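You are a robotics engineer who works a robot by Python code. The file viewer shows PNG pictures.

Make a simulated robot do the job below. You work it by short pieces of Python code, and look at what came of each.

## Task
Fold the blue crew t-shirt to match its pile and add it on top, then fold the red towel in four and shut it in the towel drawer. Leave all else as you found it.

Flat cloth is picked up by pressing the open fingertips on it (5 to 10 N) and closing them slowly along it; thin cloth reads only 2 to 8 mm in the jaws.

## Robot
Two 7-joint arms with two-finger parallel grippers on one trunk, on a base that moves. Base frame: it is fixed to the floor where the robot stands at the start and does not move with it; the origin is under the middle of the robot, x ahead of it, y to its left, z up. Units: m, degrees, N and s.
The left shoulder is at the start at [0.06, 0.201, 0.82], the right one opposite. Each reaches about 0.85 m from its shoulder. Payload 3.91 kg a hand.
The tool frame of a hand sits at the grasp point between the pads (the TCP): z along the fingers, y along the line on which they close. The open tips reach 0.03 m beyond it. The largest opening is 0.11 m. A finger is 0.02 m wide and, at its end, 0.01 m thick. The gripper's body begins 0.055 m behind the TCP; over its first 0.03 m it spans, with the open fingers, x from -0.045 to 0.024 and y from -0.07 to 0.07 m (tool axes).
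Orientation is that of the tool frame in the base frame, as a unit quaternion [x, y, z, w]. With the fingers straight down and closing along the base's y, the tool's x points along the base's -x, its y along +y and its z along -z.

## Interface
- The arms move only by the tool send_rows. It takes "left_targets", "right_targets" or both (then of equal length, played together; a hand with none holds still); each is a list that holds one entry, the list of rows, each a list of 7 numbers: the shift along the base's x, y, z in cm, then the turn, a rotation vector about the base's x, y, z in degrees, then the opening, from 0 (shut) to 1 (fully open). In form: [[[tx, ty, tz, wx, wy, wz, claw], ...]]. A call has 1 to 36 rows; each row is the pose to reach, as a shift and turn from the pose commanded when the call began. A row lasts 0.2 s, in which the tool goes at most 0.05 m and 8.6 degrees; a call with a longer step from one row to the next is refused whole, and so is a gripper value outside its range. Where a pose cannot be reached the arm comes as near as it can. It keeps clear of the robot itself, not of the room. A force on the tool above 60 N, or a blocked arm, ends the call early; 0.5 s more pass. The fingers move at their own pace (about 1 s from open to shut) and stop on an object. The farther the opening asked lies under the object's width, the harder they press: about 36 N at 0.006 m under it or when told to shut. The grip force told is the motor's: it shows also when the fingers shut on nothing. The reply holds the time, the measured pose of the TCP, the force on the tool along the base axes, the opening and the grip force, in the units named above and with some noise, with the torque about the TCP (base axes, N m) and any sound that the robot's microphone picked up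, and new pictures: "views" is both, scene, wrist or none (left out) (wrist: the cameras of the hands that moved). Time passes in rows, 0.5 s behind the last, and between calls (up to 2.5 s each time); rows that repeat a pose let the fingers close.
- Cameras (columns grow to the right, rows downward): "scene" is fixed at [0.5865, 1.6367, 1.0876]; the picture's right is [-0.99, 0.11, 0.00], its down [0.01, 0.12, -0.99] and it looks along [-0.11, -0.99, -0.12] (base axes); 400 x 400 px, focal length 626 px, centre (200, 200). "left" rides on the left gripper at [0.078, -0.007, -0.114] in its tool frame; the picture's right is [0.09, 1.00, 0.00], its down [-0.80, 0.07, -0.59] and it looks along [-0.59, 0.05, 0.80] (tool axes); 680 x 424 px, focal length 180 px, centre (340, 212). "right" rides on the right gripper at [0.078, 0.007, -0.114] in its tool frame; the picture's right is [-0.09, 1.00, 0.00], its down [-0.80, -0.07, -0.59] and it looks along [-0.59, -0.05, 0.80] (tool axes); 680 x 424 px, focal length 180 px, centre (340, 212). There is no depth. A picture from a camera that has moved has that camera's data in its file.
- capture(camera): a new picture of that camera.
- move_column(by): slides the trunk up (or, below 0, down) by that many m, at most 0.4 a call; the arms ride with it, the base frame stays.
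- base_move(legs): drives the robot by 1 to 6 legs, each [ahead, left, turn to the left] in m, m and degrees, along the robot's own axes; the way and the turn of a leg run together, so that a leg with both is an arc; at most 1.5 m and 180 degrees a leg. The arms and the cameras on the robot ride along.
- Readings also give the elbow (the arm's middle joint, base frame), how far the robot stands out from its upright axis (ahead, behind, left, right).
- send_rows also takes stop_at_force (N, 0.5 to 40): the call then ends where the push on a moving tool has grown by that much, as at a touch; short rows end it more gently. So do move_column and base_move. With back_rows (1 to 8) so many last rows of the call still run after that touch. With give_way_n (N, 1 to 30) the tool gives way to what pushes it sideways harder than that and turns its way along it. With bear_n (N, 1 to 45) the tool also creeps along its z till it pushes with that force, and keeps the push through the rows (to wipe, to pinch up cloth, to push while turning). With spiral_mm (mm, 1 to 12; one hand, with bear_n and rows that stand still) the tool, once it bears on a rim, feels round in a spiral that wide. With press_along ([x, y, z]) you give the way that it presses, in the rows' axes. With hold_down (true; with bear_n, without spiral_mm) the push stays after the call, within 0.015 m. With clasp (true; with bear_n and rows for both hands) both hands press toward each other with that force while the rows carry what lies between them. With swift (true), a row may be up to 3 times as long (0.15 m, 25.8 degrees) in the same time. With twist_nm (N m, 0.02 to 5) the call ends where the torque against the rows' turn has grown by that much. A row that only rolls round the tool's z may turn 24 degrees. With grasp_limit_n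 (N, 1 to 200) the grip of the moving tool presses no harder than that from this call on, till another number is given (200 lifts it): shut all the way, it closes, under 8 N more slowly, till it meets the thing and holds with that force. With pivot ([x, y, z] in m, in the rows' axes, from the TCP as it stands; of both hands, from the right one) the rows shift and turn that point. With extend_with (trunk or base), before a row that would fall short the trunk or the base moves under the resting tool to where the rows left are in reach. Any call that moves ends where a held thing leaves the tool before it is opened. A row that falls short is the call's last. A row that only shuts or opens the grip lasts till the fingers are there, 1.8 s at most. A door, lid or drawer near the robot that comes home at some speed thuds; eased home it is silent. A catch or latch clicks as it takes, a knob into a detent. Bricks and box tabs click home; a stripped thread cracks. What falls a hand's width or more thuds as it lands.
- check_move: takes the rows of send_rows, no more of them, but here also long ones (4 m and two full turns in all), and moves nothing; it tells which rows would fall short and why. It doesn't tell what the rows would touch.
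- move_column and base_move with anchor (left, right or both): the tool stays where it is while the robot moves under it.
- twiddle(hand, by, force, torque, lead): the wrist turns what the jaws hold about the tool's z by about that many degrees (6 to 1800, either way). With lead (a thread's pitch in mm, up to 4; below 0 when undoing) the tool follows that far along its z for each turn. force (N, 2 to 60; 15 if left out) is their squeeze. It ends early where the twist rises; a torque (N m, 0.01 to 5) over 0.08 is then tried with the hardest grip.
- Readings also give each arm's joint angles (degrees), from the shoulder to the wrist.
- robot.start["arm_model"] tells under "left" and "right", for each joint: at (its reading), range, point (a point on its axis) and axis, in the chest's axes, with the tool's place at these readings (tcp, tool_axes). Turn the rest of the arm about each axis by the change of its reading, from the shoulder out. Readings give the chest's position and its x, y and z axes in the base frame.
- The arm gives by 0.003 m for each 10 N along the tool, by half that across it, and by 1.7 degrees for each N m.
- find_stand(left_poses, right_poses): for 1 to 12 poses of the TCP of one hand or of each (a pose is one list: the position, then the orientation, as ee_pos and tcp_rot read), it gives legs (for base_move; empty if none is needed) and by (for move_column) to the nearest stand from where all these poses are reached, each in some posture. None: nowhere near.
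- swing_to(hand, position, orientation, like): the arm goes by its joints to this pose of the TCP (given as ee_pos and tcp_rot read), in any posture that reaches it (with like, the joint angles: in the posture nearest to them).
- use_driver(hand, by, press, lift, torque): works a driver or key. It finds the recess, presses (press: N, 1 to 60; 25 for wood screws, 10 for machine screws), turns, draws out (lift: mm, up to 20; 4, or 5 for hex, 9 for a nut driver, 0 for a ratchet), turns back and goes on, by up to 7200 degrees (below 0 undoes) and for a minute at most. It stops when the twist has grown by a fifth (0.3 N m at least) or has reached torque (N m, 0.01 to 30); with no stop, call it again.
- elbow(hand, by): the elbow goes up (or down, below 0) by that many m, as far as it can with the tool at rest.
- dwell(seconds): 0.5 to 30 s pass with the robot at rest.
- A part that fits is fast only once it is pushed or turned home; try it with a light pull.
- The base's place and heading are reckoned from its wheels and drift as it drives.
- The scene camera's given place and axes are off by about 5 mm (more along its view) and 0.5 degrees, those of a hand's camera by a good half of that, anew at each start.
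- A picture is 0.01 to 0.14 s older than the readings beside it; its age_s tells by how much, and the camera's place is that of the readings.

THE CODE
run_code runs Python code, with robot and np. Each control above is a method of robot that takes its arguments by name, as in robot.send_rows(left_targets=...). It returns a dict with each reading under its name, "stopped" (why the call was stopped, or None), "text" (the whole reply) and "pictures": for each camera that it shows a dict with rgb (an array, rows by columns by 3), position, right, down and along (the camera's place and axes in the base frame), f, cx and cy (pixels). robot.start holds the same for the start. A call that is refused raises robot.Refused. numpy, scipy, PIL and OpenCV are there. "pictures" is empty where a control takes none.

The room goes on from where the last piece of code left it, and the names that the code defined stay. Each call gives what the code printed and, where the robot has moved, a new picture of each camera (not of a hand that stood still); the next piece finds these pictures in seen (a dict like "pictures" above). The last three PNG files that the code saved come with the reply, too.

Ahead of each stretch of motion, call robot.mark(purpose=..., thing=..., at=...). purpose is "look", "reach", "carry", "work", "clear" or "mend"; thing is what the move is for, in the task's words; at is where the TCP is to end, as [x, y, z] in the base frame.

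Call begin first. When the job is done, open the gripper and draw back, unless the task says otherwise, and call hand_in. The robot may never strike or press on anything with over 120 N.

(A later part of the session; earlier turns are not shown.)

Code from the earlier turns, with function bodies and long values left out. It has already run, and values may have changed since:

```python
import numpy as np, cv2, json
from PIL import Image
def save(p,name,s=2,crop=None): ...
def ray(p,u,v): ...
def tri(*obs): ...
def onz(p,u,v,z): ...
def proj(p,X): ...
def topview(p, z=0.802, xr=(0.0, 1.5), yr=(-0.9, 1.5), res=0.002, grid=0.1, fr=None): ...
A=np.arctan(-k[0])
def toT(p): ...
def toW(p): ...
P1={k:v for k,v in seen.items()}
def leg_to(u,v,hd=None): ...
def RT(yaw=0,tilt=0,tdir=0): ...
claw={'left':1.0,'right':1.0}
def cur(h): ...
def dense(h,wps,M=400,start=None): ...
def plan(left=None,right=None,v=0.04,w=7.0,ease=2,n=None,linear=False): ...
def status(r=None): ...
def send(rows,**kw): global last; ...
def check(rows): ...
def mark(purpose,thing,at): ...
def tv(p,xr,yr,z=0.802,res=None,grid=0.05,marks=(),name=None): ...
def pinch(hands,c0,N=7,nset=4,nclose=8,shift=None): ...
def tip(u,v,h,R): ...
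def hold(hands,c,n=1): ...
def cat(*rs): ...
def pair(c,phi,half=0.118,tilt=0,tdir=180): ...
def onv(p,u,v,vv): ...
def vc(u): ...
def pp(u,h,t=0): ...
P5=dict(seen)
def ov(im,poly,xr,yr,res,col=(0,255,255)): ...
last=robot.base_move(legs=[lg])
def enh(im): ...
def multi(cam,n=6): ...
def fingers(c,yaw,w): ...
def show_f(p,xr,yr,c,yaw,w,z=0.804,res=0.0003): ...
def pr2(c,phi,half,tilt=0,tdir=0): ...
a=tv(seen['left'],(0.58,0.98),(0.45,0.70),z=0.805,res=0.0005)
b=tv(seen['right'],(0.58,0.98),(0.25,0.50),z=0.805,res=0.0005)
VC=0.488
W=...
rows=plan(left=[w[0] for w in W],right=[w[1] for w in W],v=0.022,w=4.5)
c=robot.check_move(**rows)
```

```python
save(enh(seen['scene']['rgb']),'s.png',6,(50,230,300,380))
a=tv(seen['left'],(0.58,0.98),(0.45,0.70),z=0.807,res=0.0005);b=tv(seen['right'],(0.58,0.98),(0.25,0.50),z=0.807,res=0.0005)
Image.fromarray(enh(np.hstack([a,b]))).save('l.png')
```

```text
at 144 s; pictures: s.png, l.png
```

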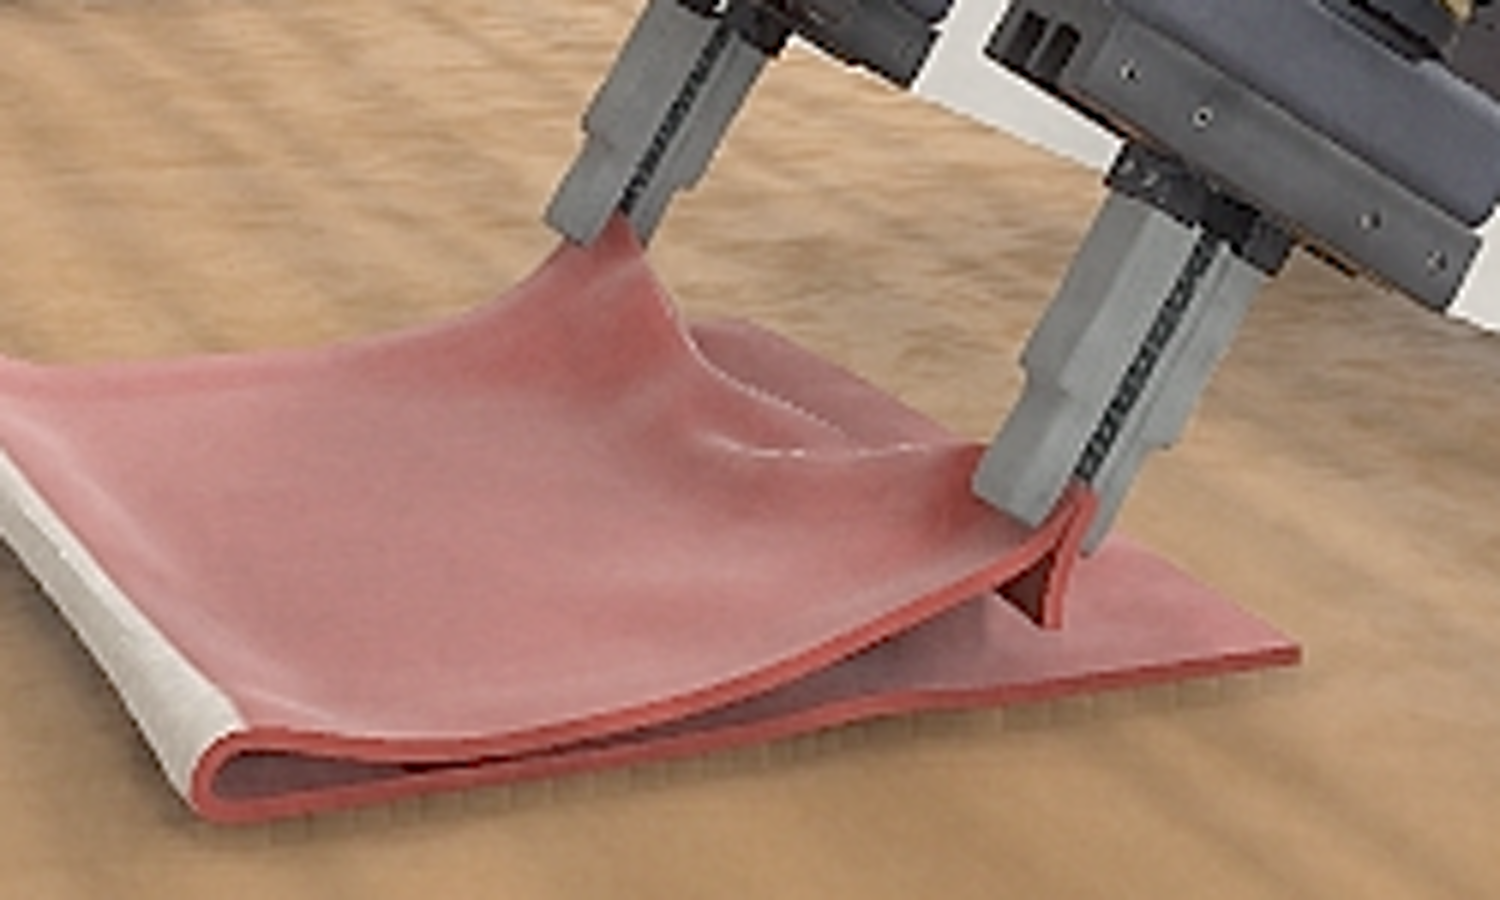

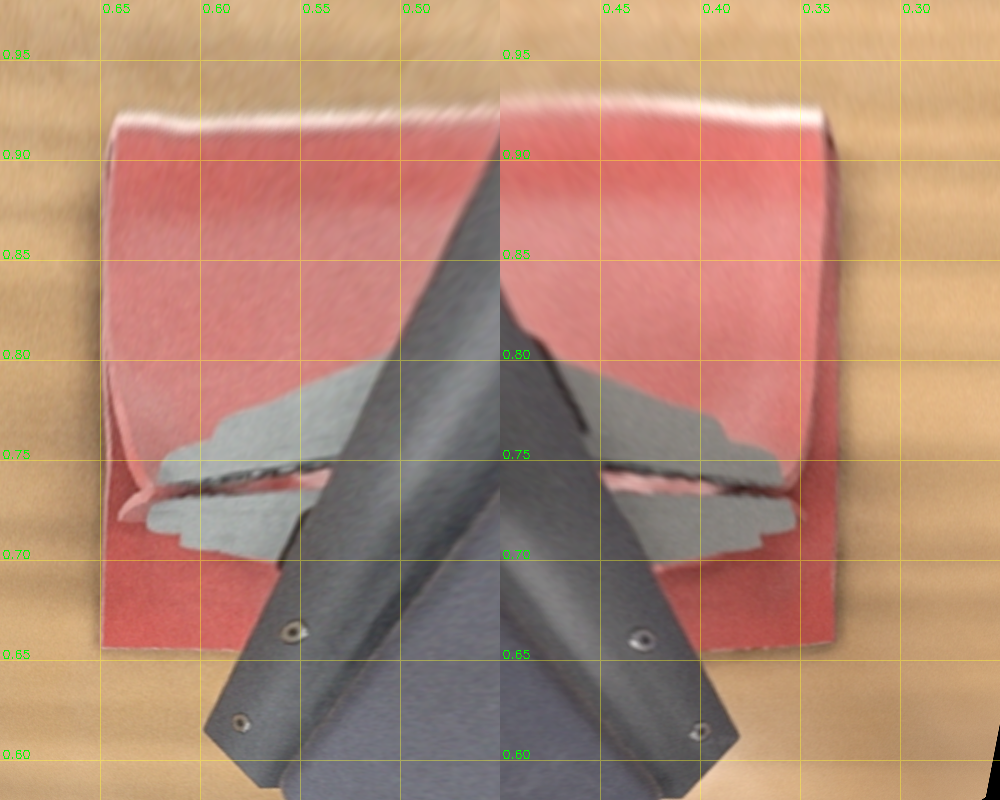

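```python
W=[pr2((0.711,VC,0.045),-90,0.142,5,0),pr2((0.700,VC,0.04),-90,0.142,20,180),pr2((0.696,VC,0.027),-90,0.142,38,180)]
rows=plan(left=[w[0] for w in W],right=[w[1] for w in W],v=0.02,w=7)
c=robot.check_move(**rows);print(len(rows['left_targets'][0]),c['text'])
if 'every row' in c['text']:
    mark('work','red towel',W[-1][0][0])
    send(rows);status()
```

```text
12 every row is in reach
left T [0.7146 0.6297 0.853 ] x [0. 1. 0.] z [-0.62  0.   -0.79] F [ 0.4  0.1 -0.3] w 0.0041 g 35.8 q [-0.8, 63.8, -4.6, 80.4, -14.3, 75.0, -77.7] elb [0.65 0.69 1.26]
right T [0.7141 0.3464 0.8527] x [-0. -1.  0.] z [-0.61 -0.   -0.79] F [ 0.5  0.6 -0.6] w 0.0037 g 35.5 q [-12.5, 67.9, -8.4, 79.0, -3.7, 73.4, -73.6] elb [0.66 0.26 1.26]
base [0.294 0.441] 0.4 chest z 1.1188 stopped None
  > left joints allow a turn about the tool's z of: [120.0, -300.0]
  > right joints allow a turn about the tool's z of: [290.0, -130.0]
at 148 s; pictures: scene, right, left
```

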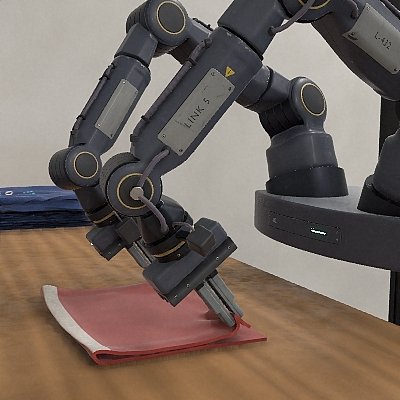

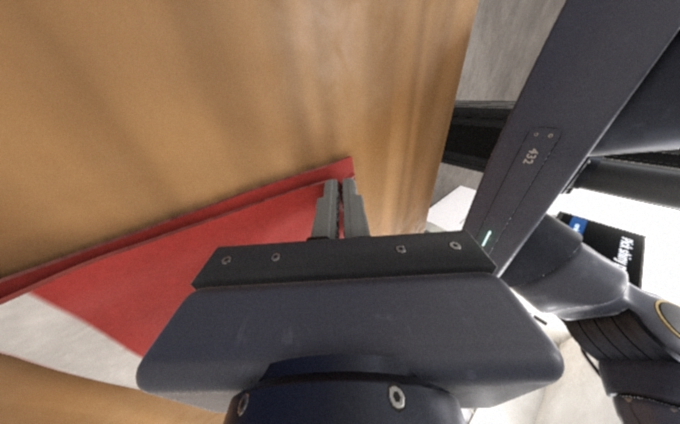

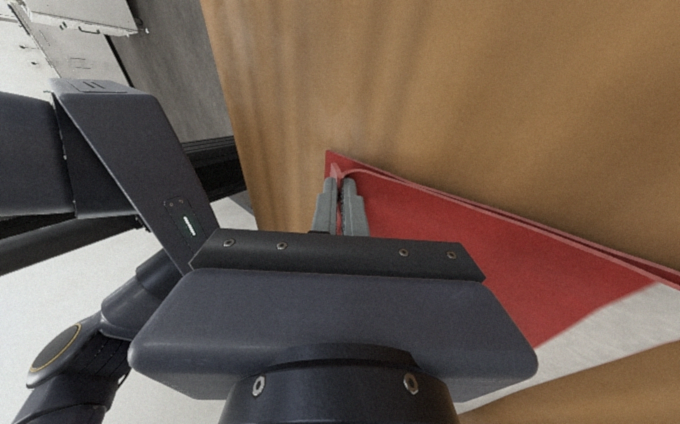

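```python
save(enh(seen['scene']['rgb']),'s.png',6,(50,230,300,380))
a=tv(seen['left'],(0.58,0.98),(0.45,0.70),z=0.807,res=0.0005);b=tv(seen['right'],(0.58,0.98),(0.25,0.50),z=0.807,res=0.0005)
Image.fromarray(enh(np.hstack([a,b]))).save('l.png')
```

```text
at 148 s; pictures: s.png, l.png
```

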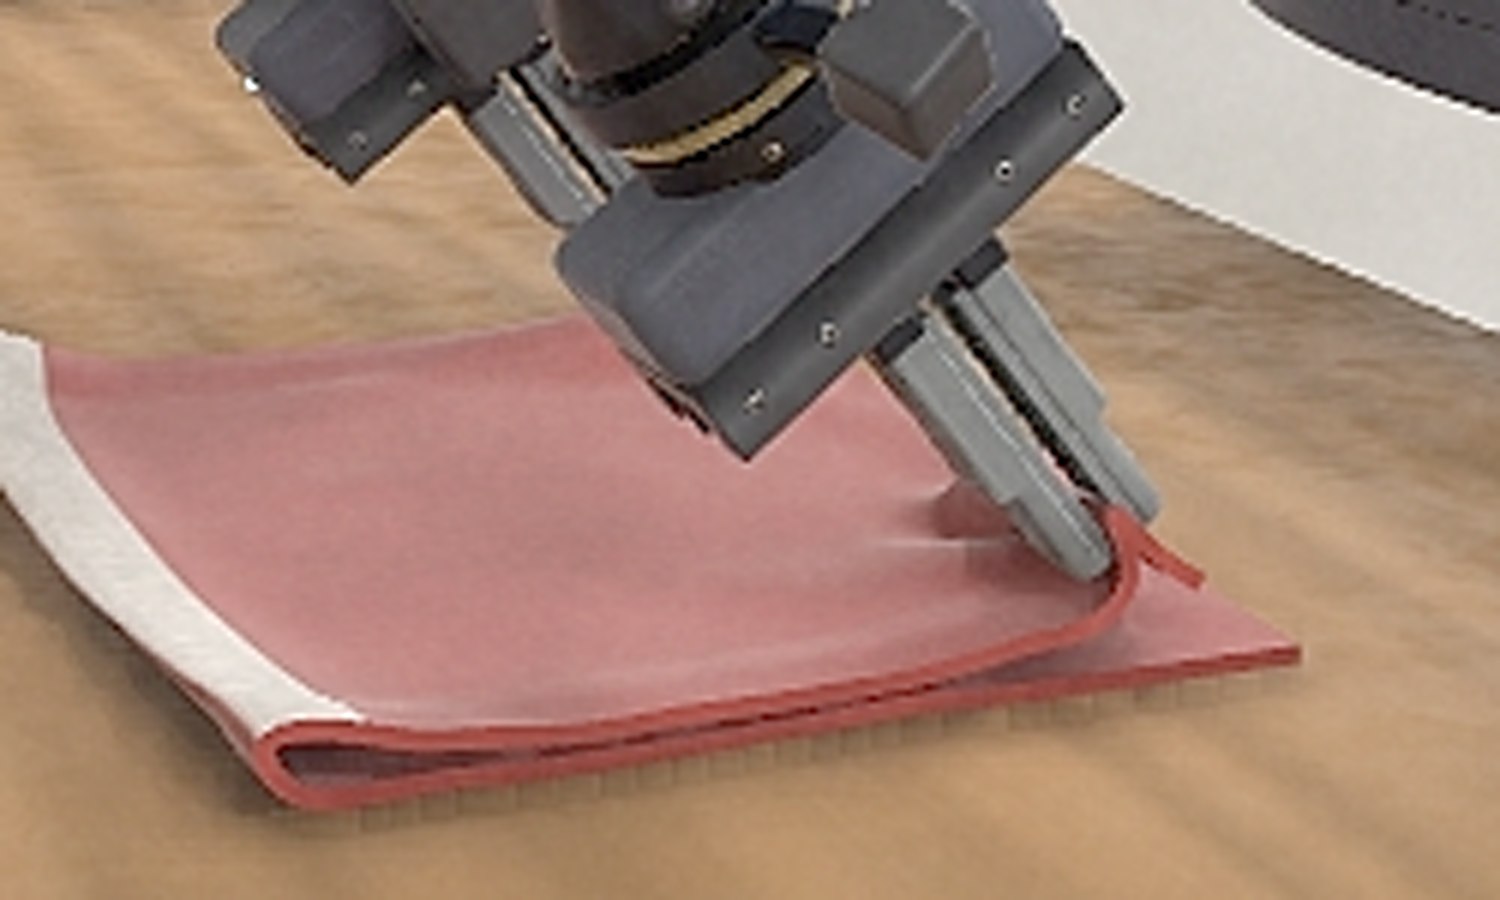

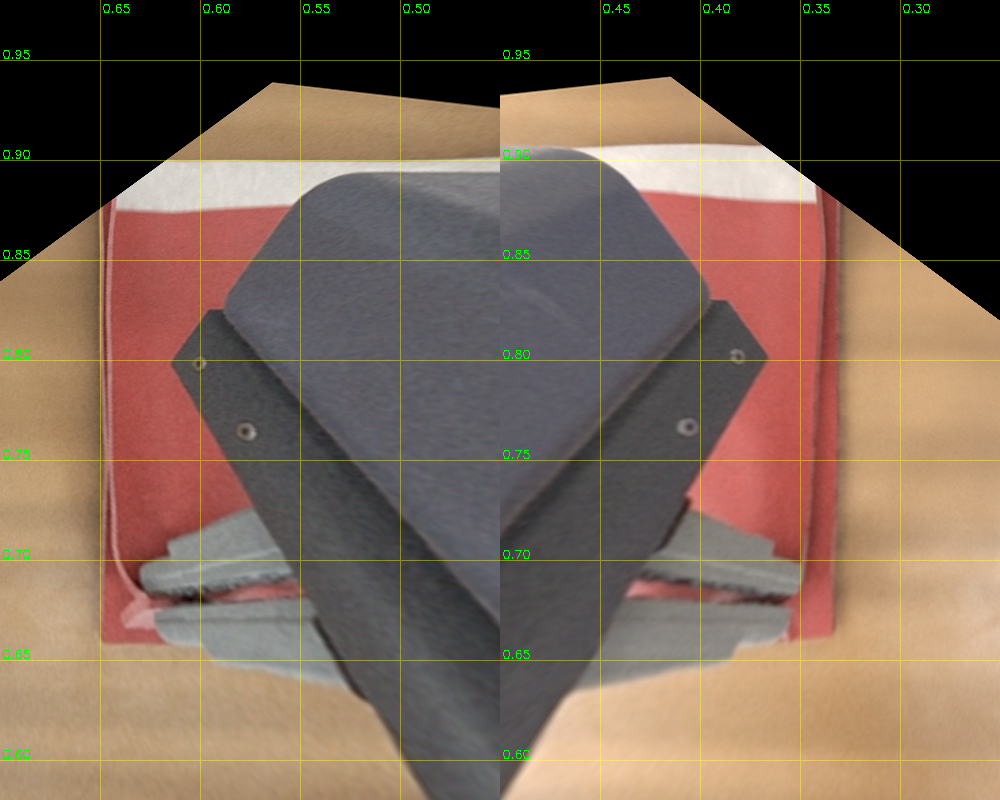

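```python
h0=hold(['left','right'],0.2,2)
claw['left']=claw['right']=0.2
pl,_=cur('left');pr,_=cur('right')
rows=plan(left=[(pl+[0.012,0,0.035],RT(-90,34,180),.3),([0.75,0.625,1.0],RT(-90),.45)],
          right=[(pr+[0.012,0,0.035],RT(90,34,180),.3),([0.75,0.35,1.0],RT(90),.45)],v=0.035)
mark('clear','red towel',[0.75,0.625,1.0])
send(cat(h0,rows));status()
```

```text
left T [0.7504 0.6245 0.9997] x [ 0.  1. -0.] z [ 0. -0. -1.] F [0.  0.  0.2] w 0.0488 g 0.0 q [-10.6, 31.0, -4.6, 103.0, -22.7, 50.5, -69.0] elb [0.52 0.71 1.4 ]
right T [0.751  0.3497 1.0001] x [-0. -1. -0.] z [-0.01  0.   -1.  ] F [ 0.1  0.4 -0.3] w 0.0492 g 0.1 q [-28.5, 37.2, -14.0, 100.4, -13.7, 50.1, -62.9] elb [0.54 0.24 1.41]
base [0.294 0.441] 0.4 chest z 1.12 stopped None
  > left joints allow a turn about the tool's z of: [120.0, -310.0]
  > right joints allow a turn about the tool's z of: [290.0, -140.0]
at 151 s; pictures: scene, right, left
```

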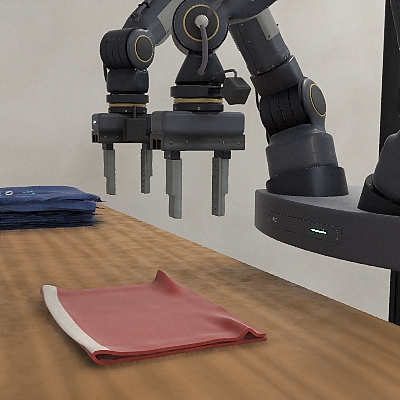

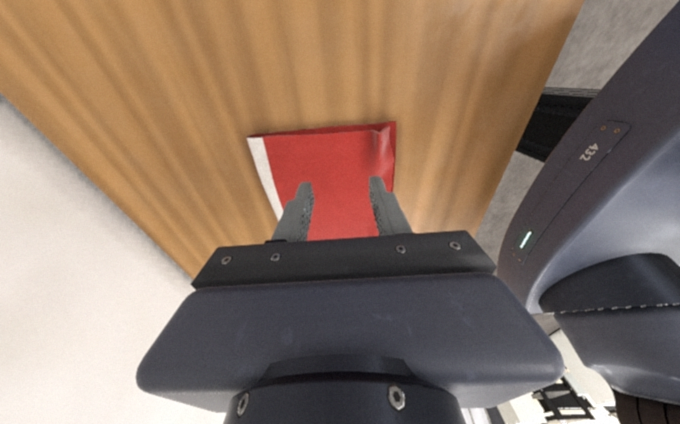

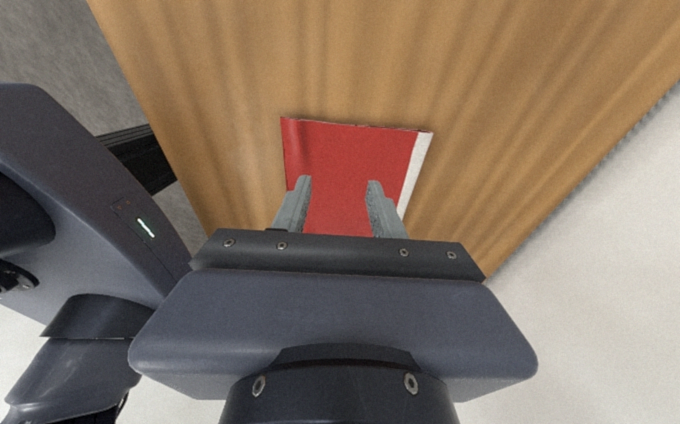

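```python
P8=dict(seen)
save(enh(seen['scene']['rgb']),'s.png',6,(30,250,280,380))
a=tv(seen['left'],(0.58,0.98),(0.40,0.70),z=0.807,res=0.0005);b=tv(seen['right'],(0.58,0.98),(0.28,0.58),z=0.807,res=0.0005)
Image.fromarray(enh(np.hstack([a,b]))).save('l.png')
```

```text
at 151 s; pictures: s.png, l.png
```

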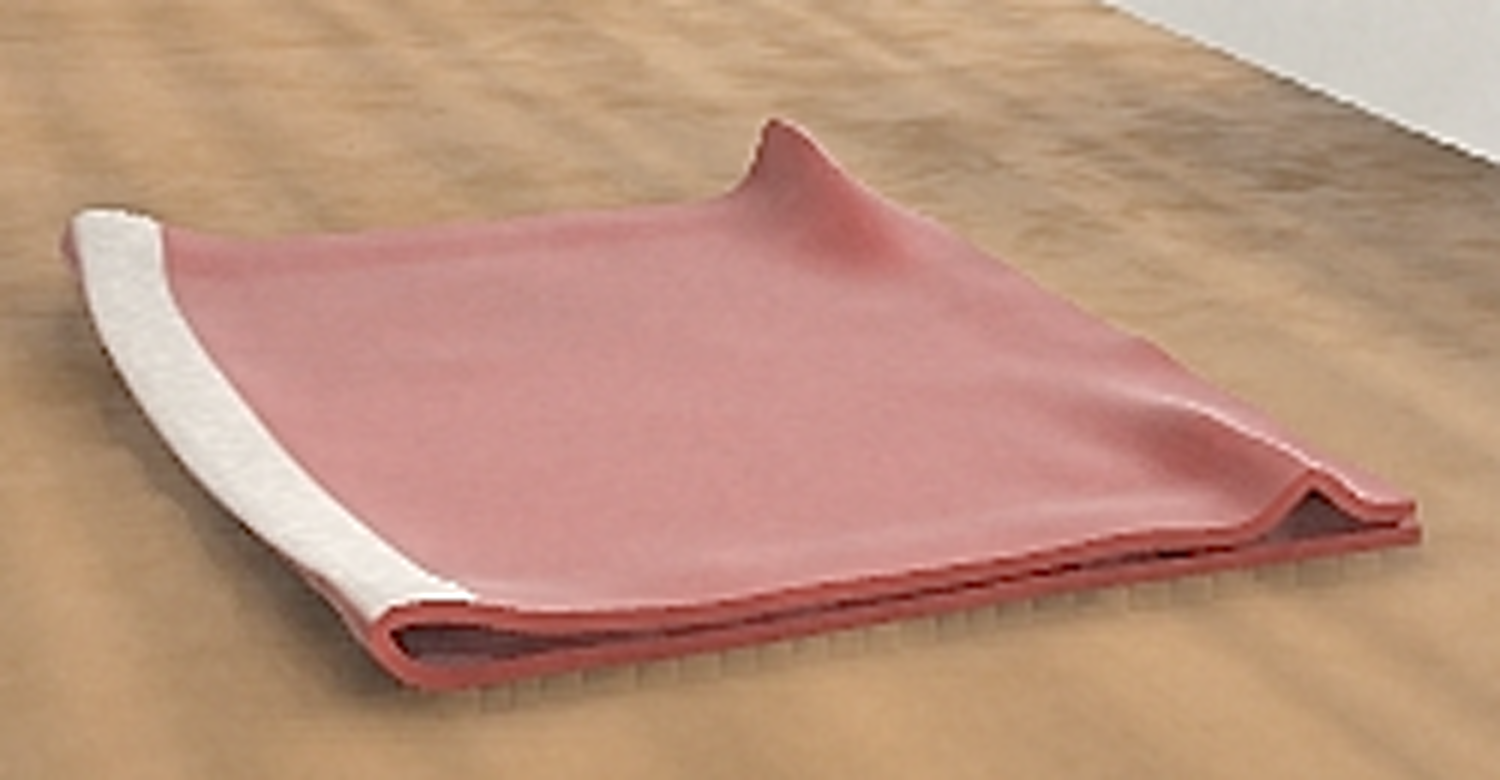

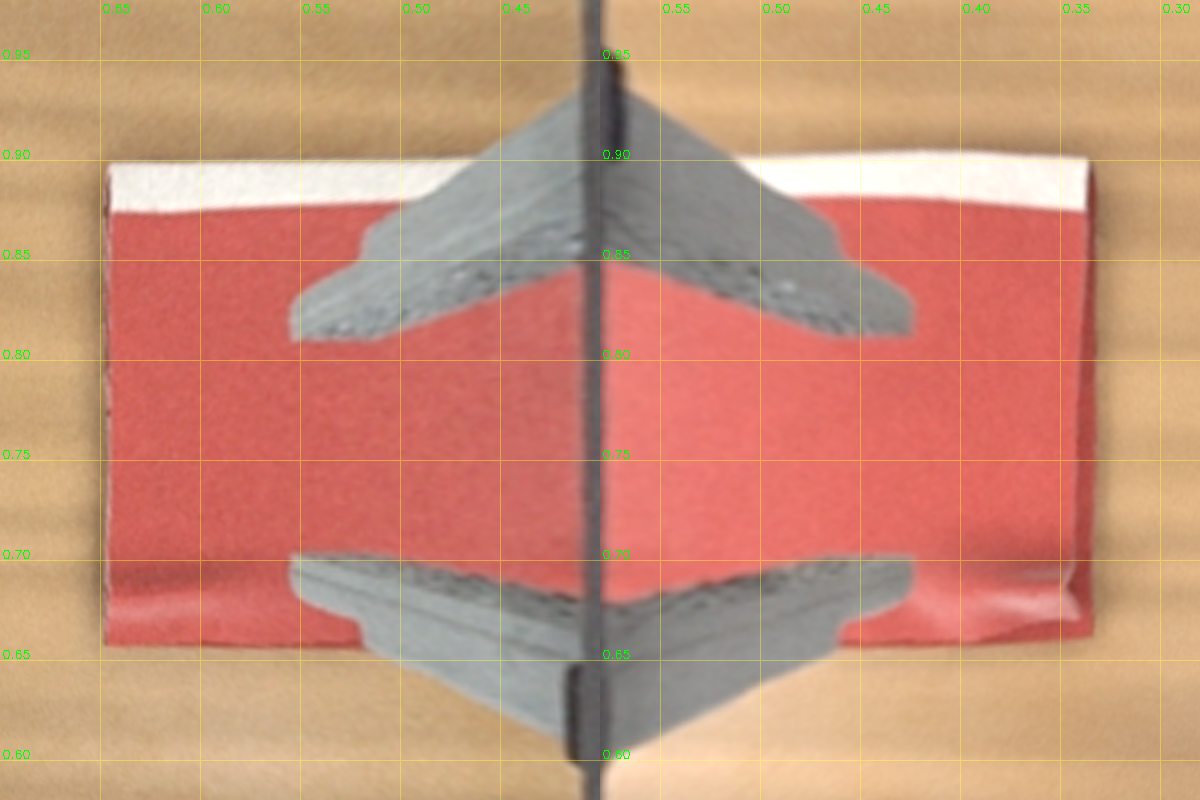

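```python
b0=toT(last['robot x, y, heading'][:2])
for S1 in [(-0.12,0.20),(-0.05,0.18),(-0.18,0.25)]:
  for t in (45,60):
    d=np.r_[b0-np.array(S1),0]
    Rh=RT(-90,t,0)
    rows=plan(left=[(np.array([0.36,0.585,0.75])+d,Rh,.4),(np.array([0.415,0.585,0.708])+d,Rh,.4),(np.array([0.10,0.585,0.708])+d,Rh,0)],v=0.04,w=10,linear=True,ease=0)
    print(S1,t,len(rows['left_targets'][0]),robot.check_move(**rows)['text'])
```

```text
(-0.12, 0.2) 45 18 every row is in reach
(-0.12, 0.2) 60 18 every row is in reach
(-0.05, 0.18) 45 19 every row is in reach
(-0.05, 0.18) 60 19 every row is in reach
(-0.18, 0.25) 45 18 every row is in reach
(-0.18, 0.25) 60 18 every row is in reach
at 151 s; pictures: scene
```

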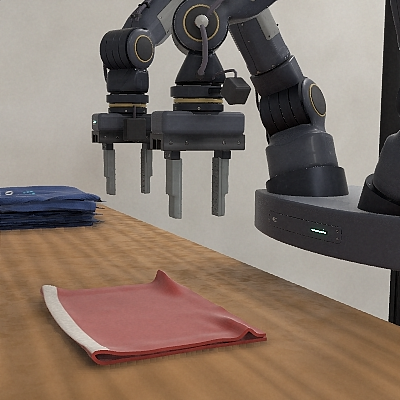

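```python
xr,yr=(-1.6,0.9),(-1.0,2.2)
ims=[tv(p,xr,yr,z=0.0,res=0.005,grid=0.2) for p in (P1['left'],P1['right'],P8['left'],P8['right'],P5['left'],P5['right'])]
Image.fromarray(enh(np.vstack([np.hstack(ims[0:2]),np.hstack(ims[2:4]),np.hstack(ims[4:6])]))).save('l.png')
```

```text
at 151 s; pictures: l.png
```

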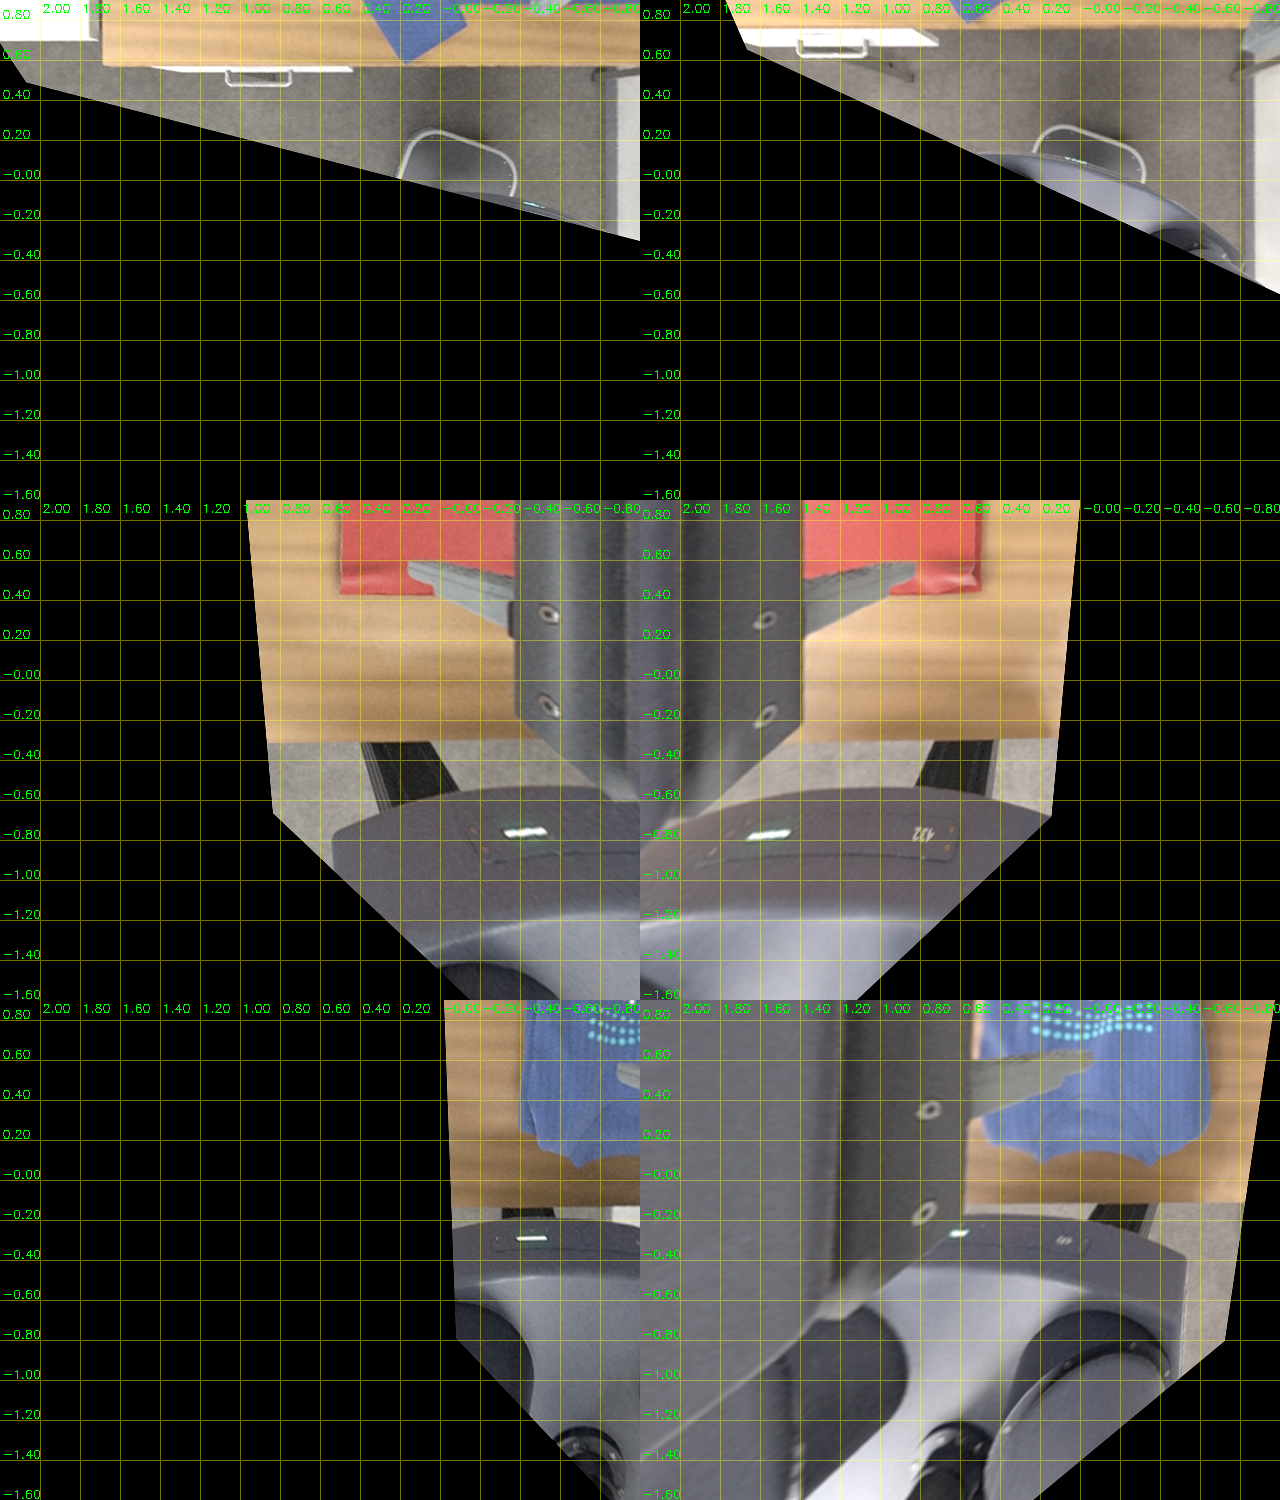

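```python
lg=leg_to(-0.08,0.20,np.degrees(A));print(lg)
mark('reach','towel drawer',[0.376,0.384,1.0])
last=robot.base_move(legs=[lg]);status()
Rh=RT(-90,55,0)
rows=plan(left=[([0.33,0.53,0.88],RT(-90,35,0),.4),([0.345,0.585,0.76],Rh,.4)],v=0.035)
c=robot.check_move(**rows);print(c['text'])
if 'every row' in c['text'] and last['stopped'] is None:
    mark('reach','towel drawer',[0.345,0.585,0.76])
    send(rows);status()
```

```text
[-0.3748291741237312, -0.23919348763476425, -0.43562350621955304]
left T [0.3854 0.3834 0.999 ] x [ 0.01  1.   -0.01] z [-0.   -0.01 -1.  ] F [-0.1  0.   0. ] w 0.0488 g 0.1 q [-10.4, 31.1, -4.6, 102.9, -22.7, 50.6, -69.1] elb [0.16 0.47 1.4 ]
right T [0.3843 0.1082 0.9995] x [-0.01 -1.   -0.  ] z [-0.01  0.   -1.  ] F [ 0.2  0.2 -0.4] w 0.0492 g 0.0 q [-28.4, 37.3, -14.0, 100.2, -13.7, 50.2, -63.0] elb [ 0.17 -0.    1.41]
base [-0.074  0.199] 0.0 chest z 1.12 stopped None
every row is in reach
left T [0.3443 0.5851 0.7604] x [0. 1. 0.] z [ 0.82  0.   -0.57] F [-0.6  0.   0.5] w 0.0429 g 0.1 q [22.6, 73.2, -34.4, 113.7, -33.9, -76.1, -84.3] elb [0.28 0.55 1.17]
right T [0.3832 0.1082 1.0003] x [-0.01 -1.   -0.  ] z [-0.01  0.   -1.  ] F [ 0.   0.6 -0.4] w 0.0492 g 0.0 q [-28.5, 37.1, -14.0, 100.4, -13.7, 50.3, -62.9] elb [ 0.17 -0.    1.41]
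base [-0.074  0.199] 0.0 chest z 1.1195 stopped None
  > left joints allow a turn about the tool's z of: [140.0, -360.0]
at 157 s; pictures: scene, right, left
```

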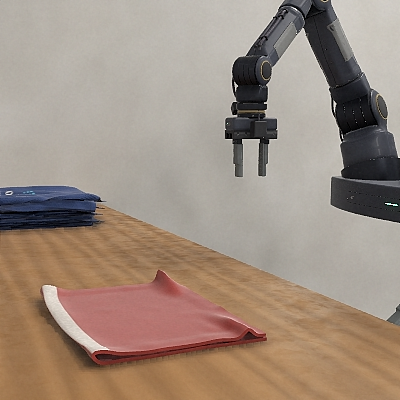

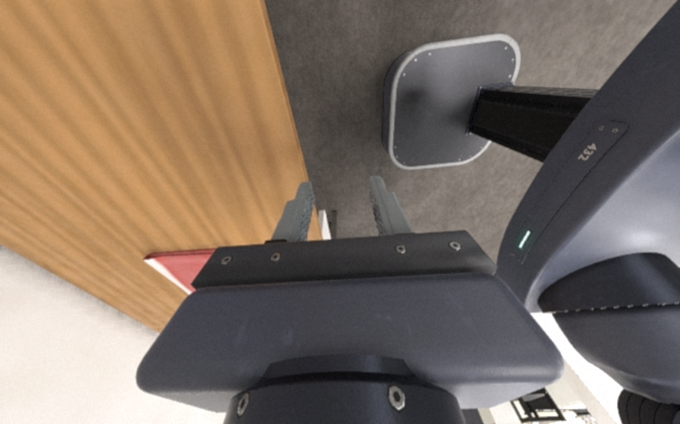

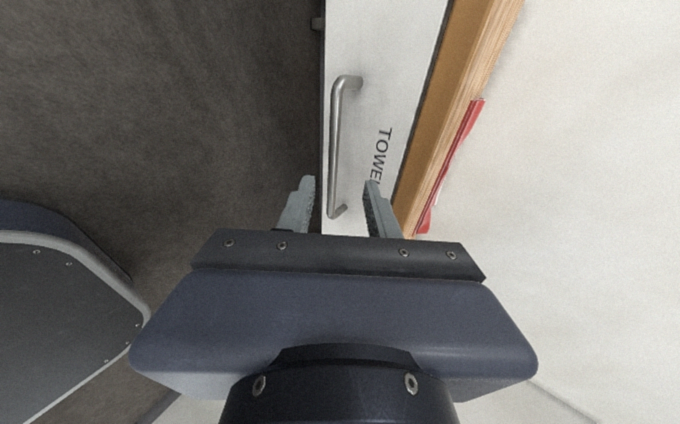

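```python
P9=dict(seen)
Lp,Rp=seen['left'],seen['right']
def onu(p,u,v,uu):
    o,d=ray(p,u,v);o=toT(o);d=toT(d);return o+d*(uu-o[0])/d[0]
print('table edge',[toT(onz(Rp,*q,0.80)).round(3) for q in ((262,10),(283,100),(300,170))])
save(enh(Lp['rgb']),'l.png',4,(280,0,540,250))
save(enh(Rp['rgb']),'r.png',4,(250,0,620,250))
for uu in (0.455,0.465,0.47):
    print(uu,'post L',onu(Lp,358,82,uu).round(3),'post R',onu(Lp,345,208,uu).round(3),'bottom',onu(Lp,325,50,uu).round(3),'top',onu(Lp,430,50,uu).round(3),'table top edge',onu(Lp,515,15,uu).round(3),'bar',onu(Lp,335,120,uu-0.032).round(3),onu(Lp,332,200,uu-0.032).round(3))
print('column',[toT(onz(Rp,*q,0.25)).round(3) for q in ((480,88),(469,131))], 'base',[toT(onz(Rp,*q,0.25)).round(3) for q in ((460,39),(440,166),(390,110))])
```

```text
table edge [array([ 0.46 , -0.042,  0.8  ]), array([0.461, 0.049, 0.8  ]), array([0.461, 0.159, 0.8  ])]
0.455 post L [0.455 0.662 0.698] post R [0.455 0.497 0.702] bottom [0.455 0.687 0.652] top [0.455 0.689 0.764] table top edge [0.455 0.707 0.813] bar [0.423 0.627 0.694] [0.423 0.525 0.697]
0.465 post L [0.465 0.662 0.693] post R [0.465 0.489 0.696] bottom [0.465 0.688 0.644] top [0.465 0.69  0.761] table top edge [0.465 0.709 0.812] bar [0.433 0.625 0.687] [0.433 0.518 0.69 ]
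0.47 post L [0.47  0.662 0.69 ] post R [0.47  0.485 0.693] bottom [0.47  0.689 0.64 ] top [0.47  0.691 0.76 ] table top edge [0.47  0.711 0.812] bar [0.438 0.624 0.683] [0.438 0.514 0.687]
column [array([-0.177,  0.117,  0.25 ]), array([-0.186,  0.278,  0.25 ])] base [array([-0.056, -0.037,  0.25 ]), array([-0.095,  0.434,  0.25 ]), array([0.173, 0.159, 0.25 ])]
at 157 s; pictures: l.png, r.png
```

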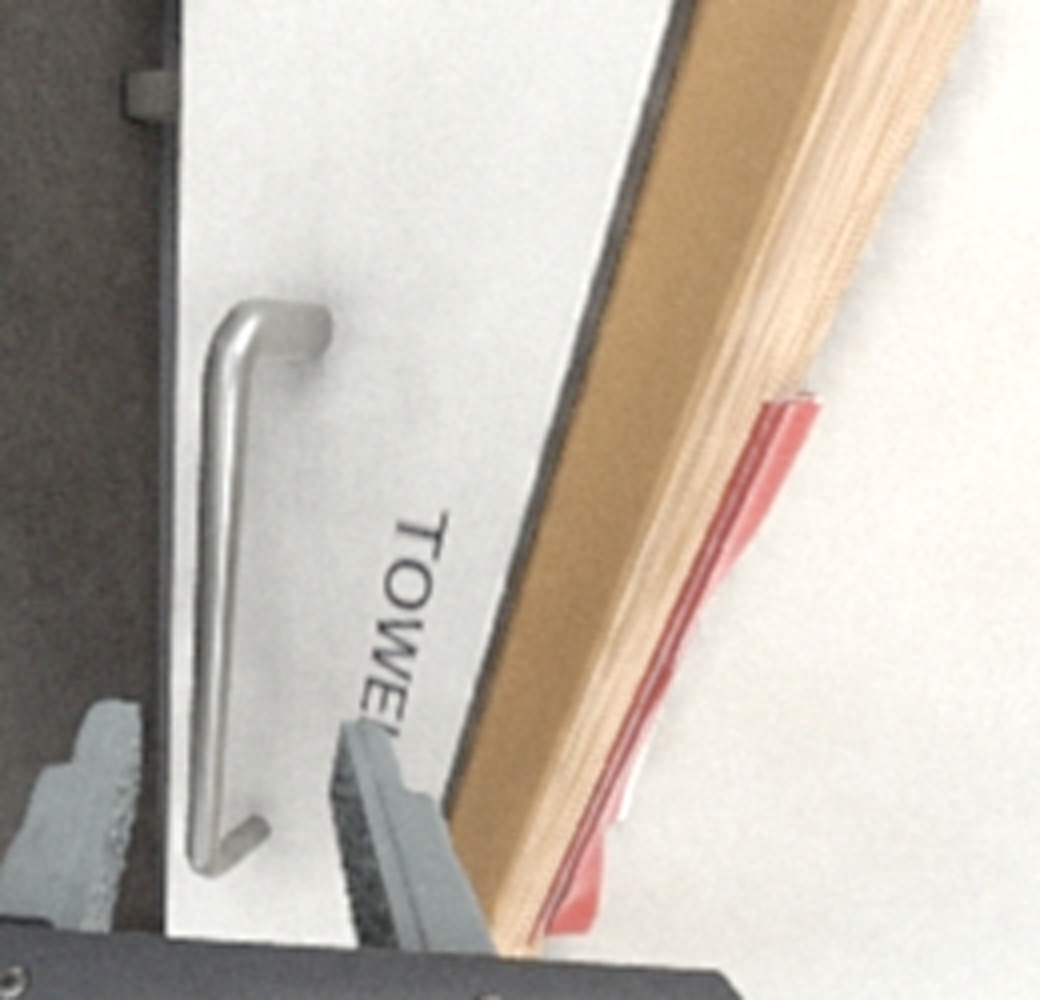

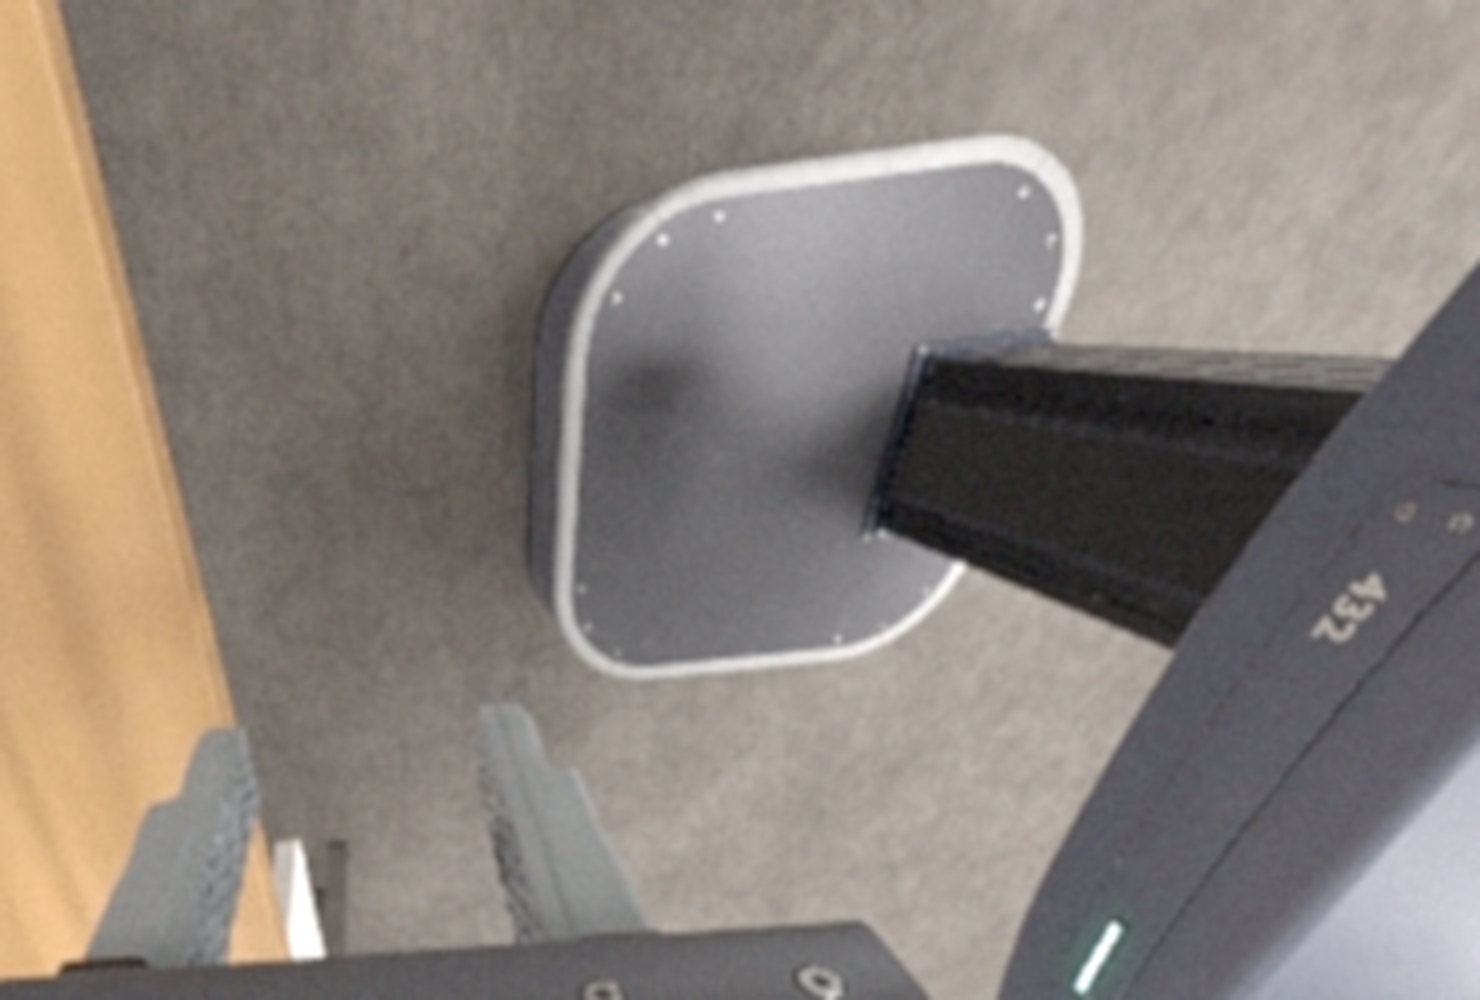

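```python
zt=np.array([np.sin(np.radians(55)),0,-np.cos(np.radians(55))])
bar=np.array([0.42,0.58,0.698]);g=bar-0.013*zt
mark('reach','towel drawer',g)
send(plan(left=[(g-0.04*zt,Rh,.33),(g,Rh,.32)],v=0.02));status()
if np.linalg.norm(last['left_ft_force'])<4:
    send(hold(['left'],0.0,1));status()
```

```text
left T [0.4082 0.5802 0.7067] x [0. 1. 0.] z [ 0.82 -0.   -0.57] F [-3.8 -0.3  2.3] w 0.0359 g 0.0 q [21.6, 80.8, -30.2, 98.0, -28.9, -66.1, -81.5] elb [0.3  0.54 1.13]
right T [0.3827 0.1082 1.0005] x [-0.01 -1.   -0.  ] z [-0.01  0.   -1.  ] F [-0.1  0.8 -0.4] w 0.0492 g 0.1 q [-28.5, 37.1, -14.0, 100.4, -13.7, 50.2, -62.9] elb [ 0.17 -0.    1.41]
base [-0.074  0.199] 0.0 chest z 1.1195 stopped None
  > left joints allow a turn about the tool's z of: [140.0, -360.0]
at 158 s; pictures: scene, left
```

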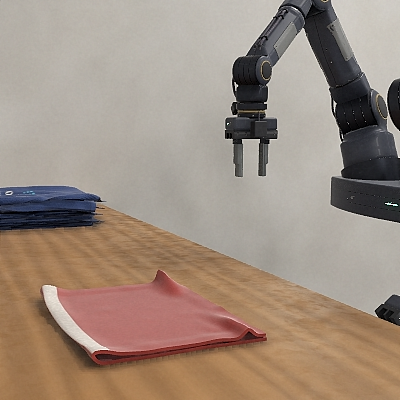

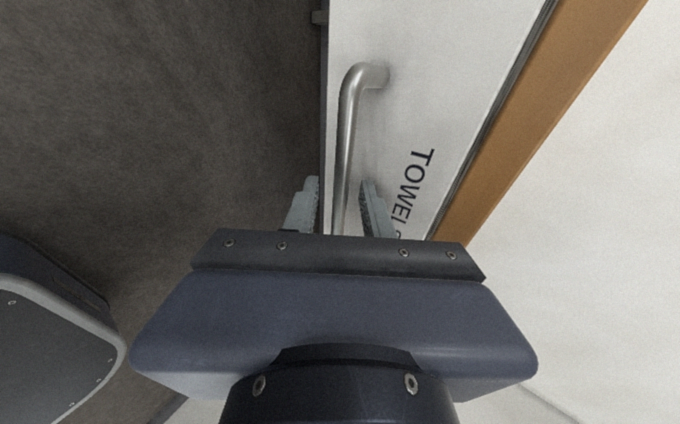

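```python
print('post',toT(tri((P9['left'],358,82),(seen['left'],383,75))[0]),'bend',toT(tri((P9['left'],338,84),(seen['left'],353,75))[0]))
mark('work','towel drawer',[0.12,0.58,0.707])
send(hold(['left'],0.0,1));status()
```

```text
post [0.4360961  0.66241003 0.7094    ] bend [0.39844346 0.66008434 0.7119    ]
left T [0.4109 0.5802 0.706 ] x [-0.    1.   -0.01] z [ 0.82 -0.   -0.57] F [1.2 0.3 2. ] w 0.0118 g 36.3 q [21.6, 80.8, -30.0, 97.6, -29.0, -65.8, -81.0] elb [0.3  0.54 1.13]
right T [0.3833 0.1081 1.0002] x [-0.01 -1.   -0.  ] z [-0.01  0.   -1.  ] F [ 0.1  0.8 -0.4] w 0.0492 g 0.2 q [-28.5, 37.1, -14.0, 100.4, -13.7, 50.2, -62.9] elb [ 0.17 -0.    1.41]
base [-0.073  0.199] -0.1 chest z 1.1195 stopped None
  > left_mean force: [-1.63, -0.48, 2.43]
  > right_mean force: [-0.27, 0.8, -0.46]
  > left joints allow a turn about the tool's z of: [140.0, -360.0]
at 159 s; pictures: scene, left
```

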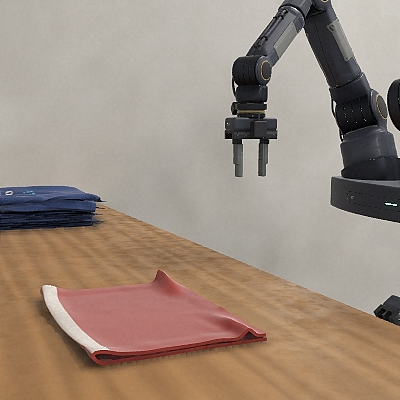

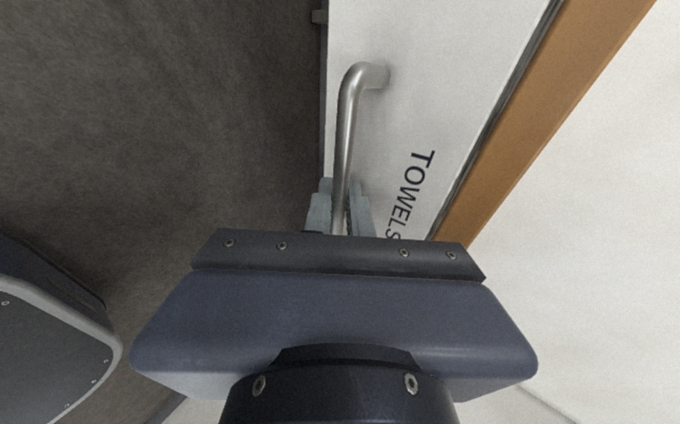

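```python
p,_=cur('left')
send(plan(left=[(p+[-0.20,0,0],)],v=0.016),give_way_n=8);status()
if last['stopped'] is None and last['left_gripper_width']>0.008:
    p,_=cur('left')
    send(plan(left=[(p+[-0.11,0,0],)],v=0.01,ease=0),stop_at_force=10,give_way_n=8);status()
```

```text
left T [0.2101 0.5762 0.7059] x [-0.    1.   -0.01] z [ 0.82 -0.01 -0.57] F [ 2.5 -9.6  0.3] w 0.0118 g 36.0 q [38.2, 89.3, -38.5, 115.3, -39.0, -98.0, -94.0] elb [0.25 0.6  1.05]
right T [0.3832 0.1076 1.0002] x [-0.01 -1.   -0.  ] z [-0.01  0.   -1.  ] F [ 0.2  0.6 -0.6] w 0.0492 g 0.0 q [-28.5, 37.1, -14.0, 100.3, -13.7, 50.3, -63.0] elb [ 0.17 -0.    1.41]
base [-0.074  0.199] 0.0 chest z 1.1195 stopped None
  > left joints allow a turn about the tool's z of: [110.0, -360.0]
left T [0.1009 0.5741 0.706 ] x [-0.01  1.   -0.01] z [ 0.82  0.   -0.57] F [ 2.1 -7.5  0.6] w 0.0118 g 36.6 q [51.9, 98.1, -46.8, 115.8, -47.7, -112.9, -101.3] elb [0.19 0.63 0.98]
right T [0.3832 0.1079 1.0002] x [-0.01 -1.   -0.  ] z [-0.01  0.   -1.  ] F [ 0.2  0.6 -0.5] w 0.0492 g 0.0 q [-28.5, 37.2, -14.0, 100.3, -13.7, 50.3, -63.0] elb [ 0.17 -0.    1.41]
base [-0.074  0.199] 0.0 chest z 1.1195 stopped None
  > left joints allow a turn about the tool's z of: [70.0, -300.0]
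at 167 s; pictures: scene, left
```

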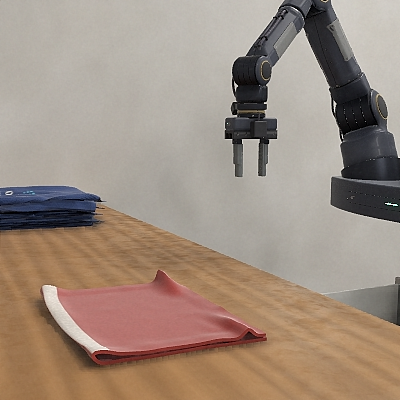

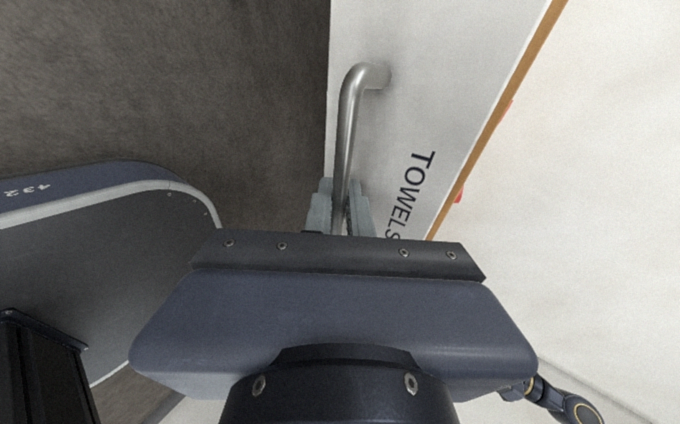

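```python
p,_=cur('left')
h0=hold(['left'],0.33,1);claw['left']=0.33
rows=plan(left=[(p-0.04*zt+[0,0.002,0.005],RT(-90,52,0),.35),([0.09,0.585,0.86],RT(-80,32,0),.45),([0.27,0.52,1.02],RT(-35,0,0),.6)],v=0.035)
rows=cat(h0,rows)
c=robot.check_move(**rows);print(c['text'])
if 'every row' in c['text']:
    mark('clear','towel drawer',[0.27,0.52,1.02])
    send(rows);status()
```

```text
every row is in reach
left T [0.2688 0.5219 1.0202] x [-0.82  0.57  0.02] z [-0.02  0.01 -1.  ] F [ 0.3 -0.   0.1] w 0.0659 g 0.0 q [-47.2, 68.4, -106.9, 120.3, -122.8, -72.7, 68.9] elb [0.2  0.23 1.32]
right T [0.3831 0.1074 1.0002] x [-0.01 -1.   -0.  ] z [-0.01  0.   -1.  ] F [ 0.6  0.5 -0.7] w 0.0492 g 0.1 q [-28.5, 37.1, -14.1, 100.4, -13.7, 50.2, -63.0] elb [ 0.17 -0.    1.41]
base [-0.074  0.199] 0.0 chest z 1.1197 stopped None
  > left joints allow a turn about the tool's z of: [270.0, -110.0]
at 172 s; pictures: scene, left
```

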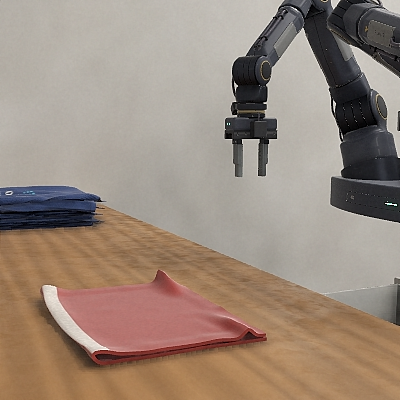

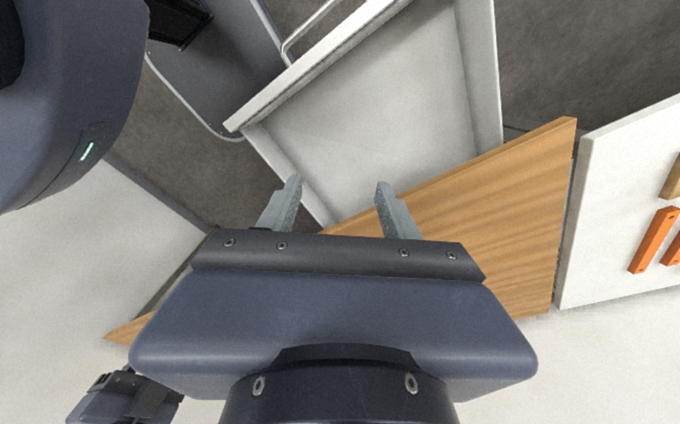

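```python
P10=dict(seen);Lp=seen['left']
a=tv(Lp,(0.05,0.55),(0.25,0.95),z=0.765,res=0.001);b=tv(Lp,(0.05,0.55),(0.25,0.95),z=0.665,res=0.001)
Image.fromarray(np.hstack([a,b])).save('l.png')
save(Lp,'r.png',3,(190,0,590,260))
```

```text
at 172 s; pictures: l.png, r.png
```

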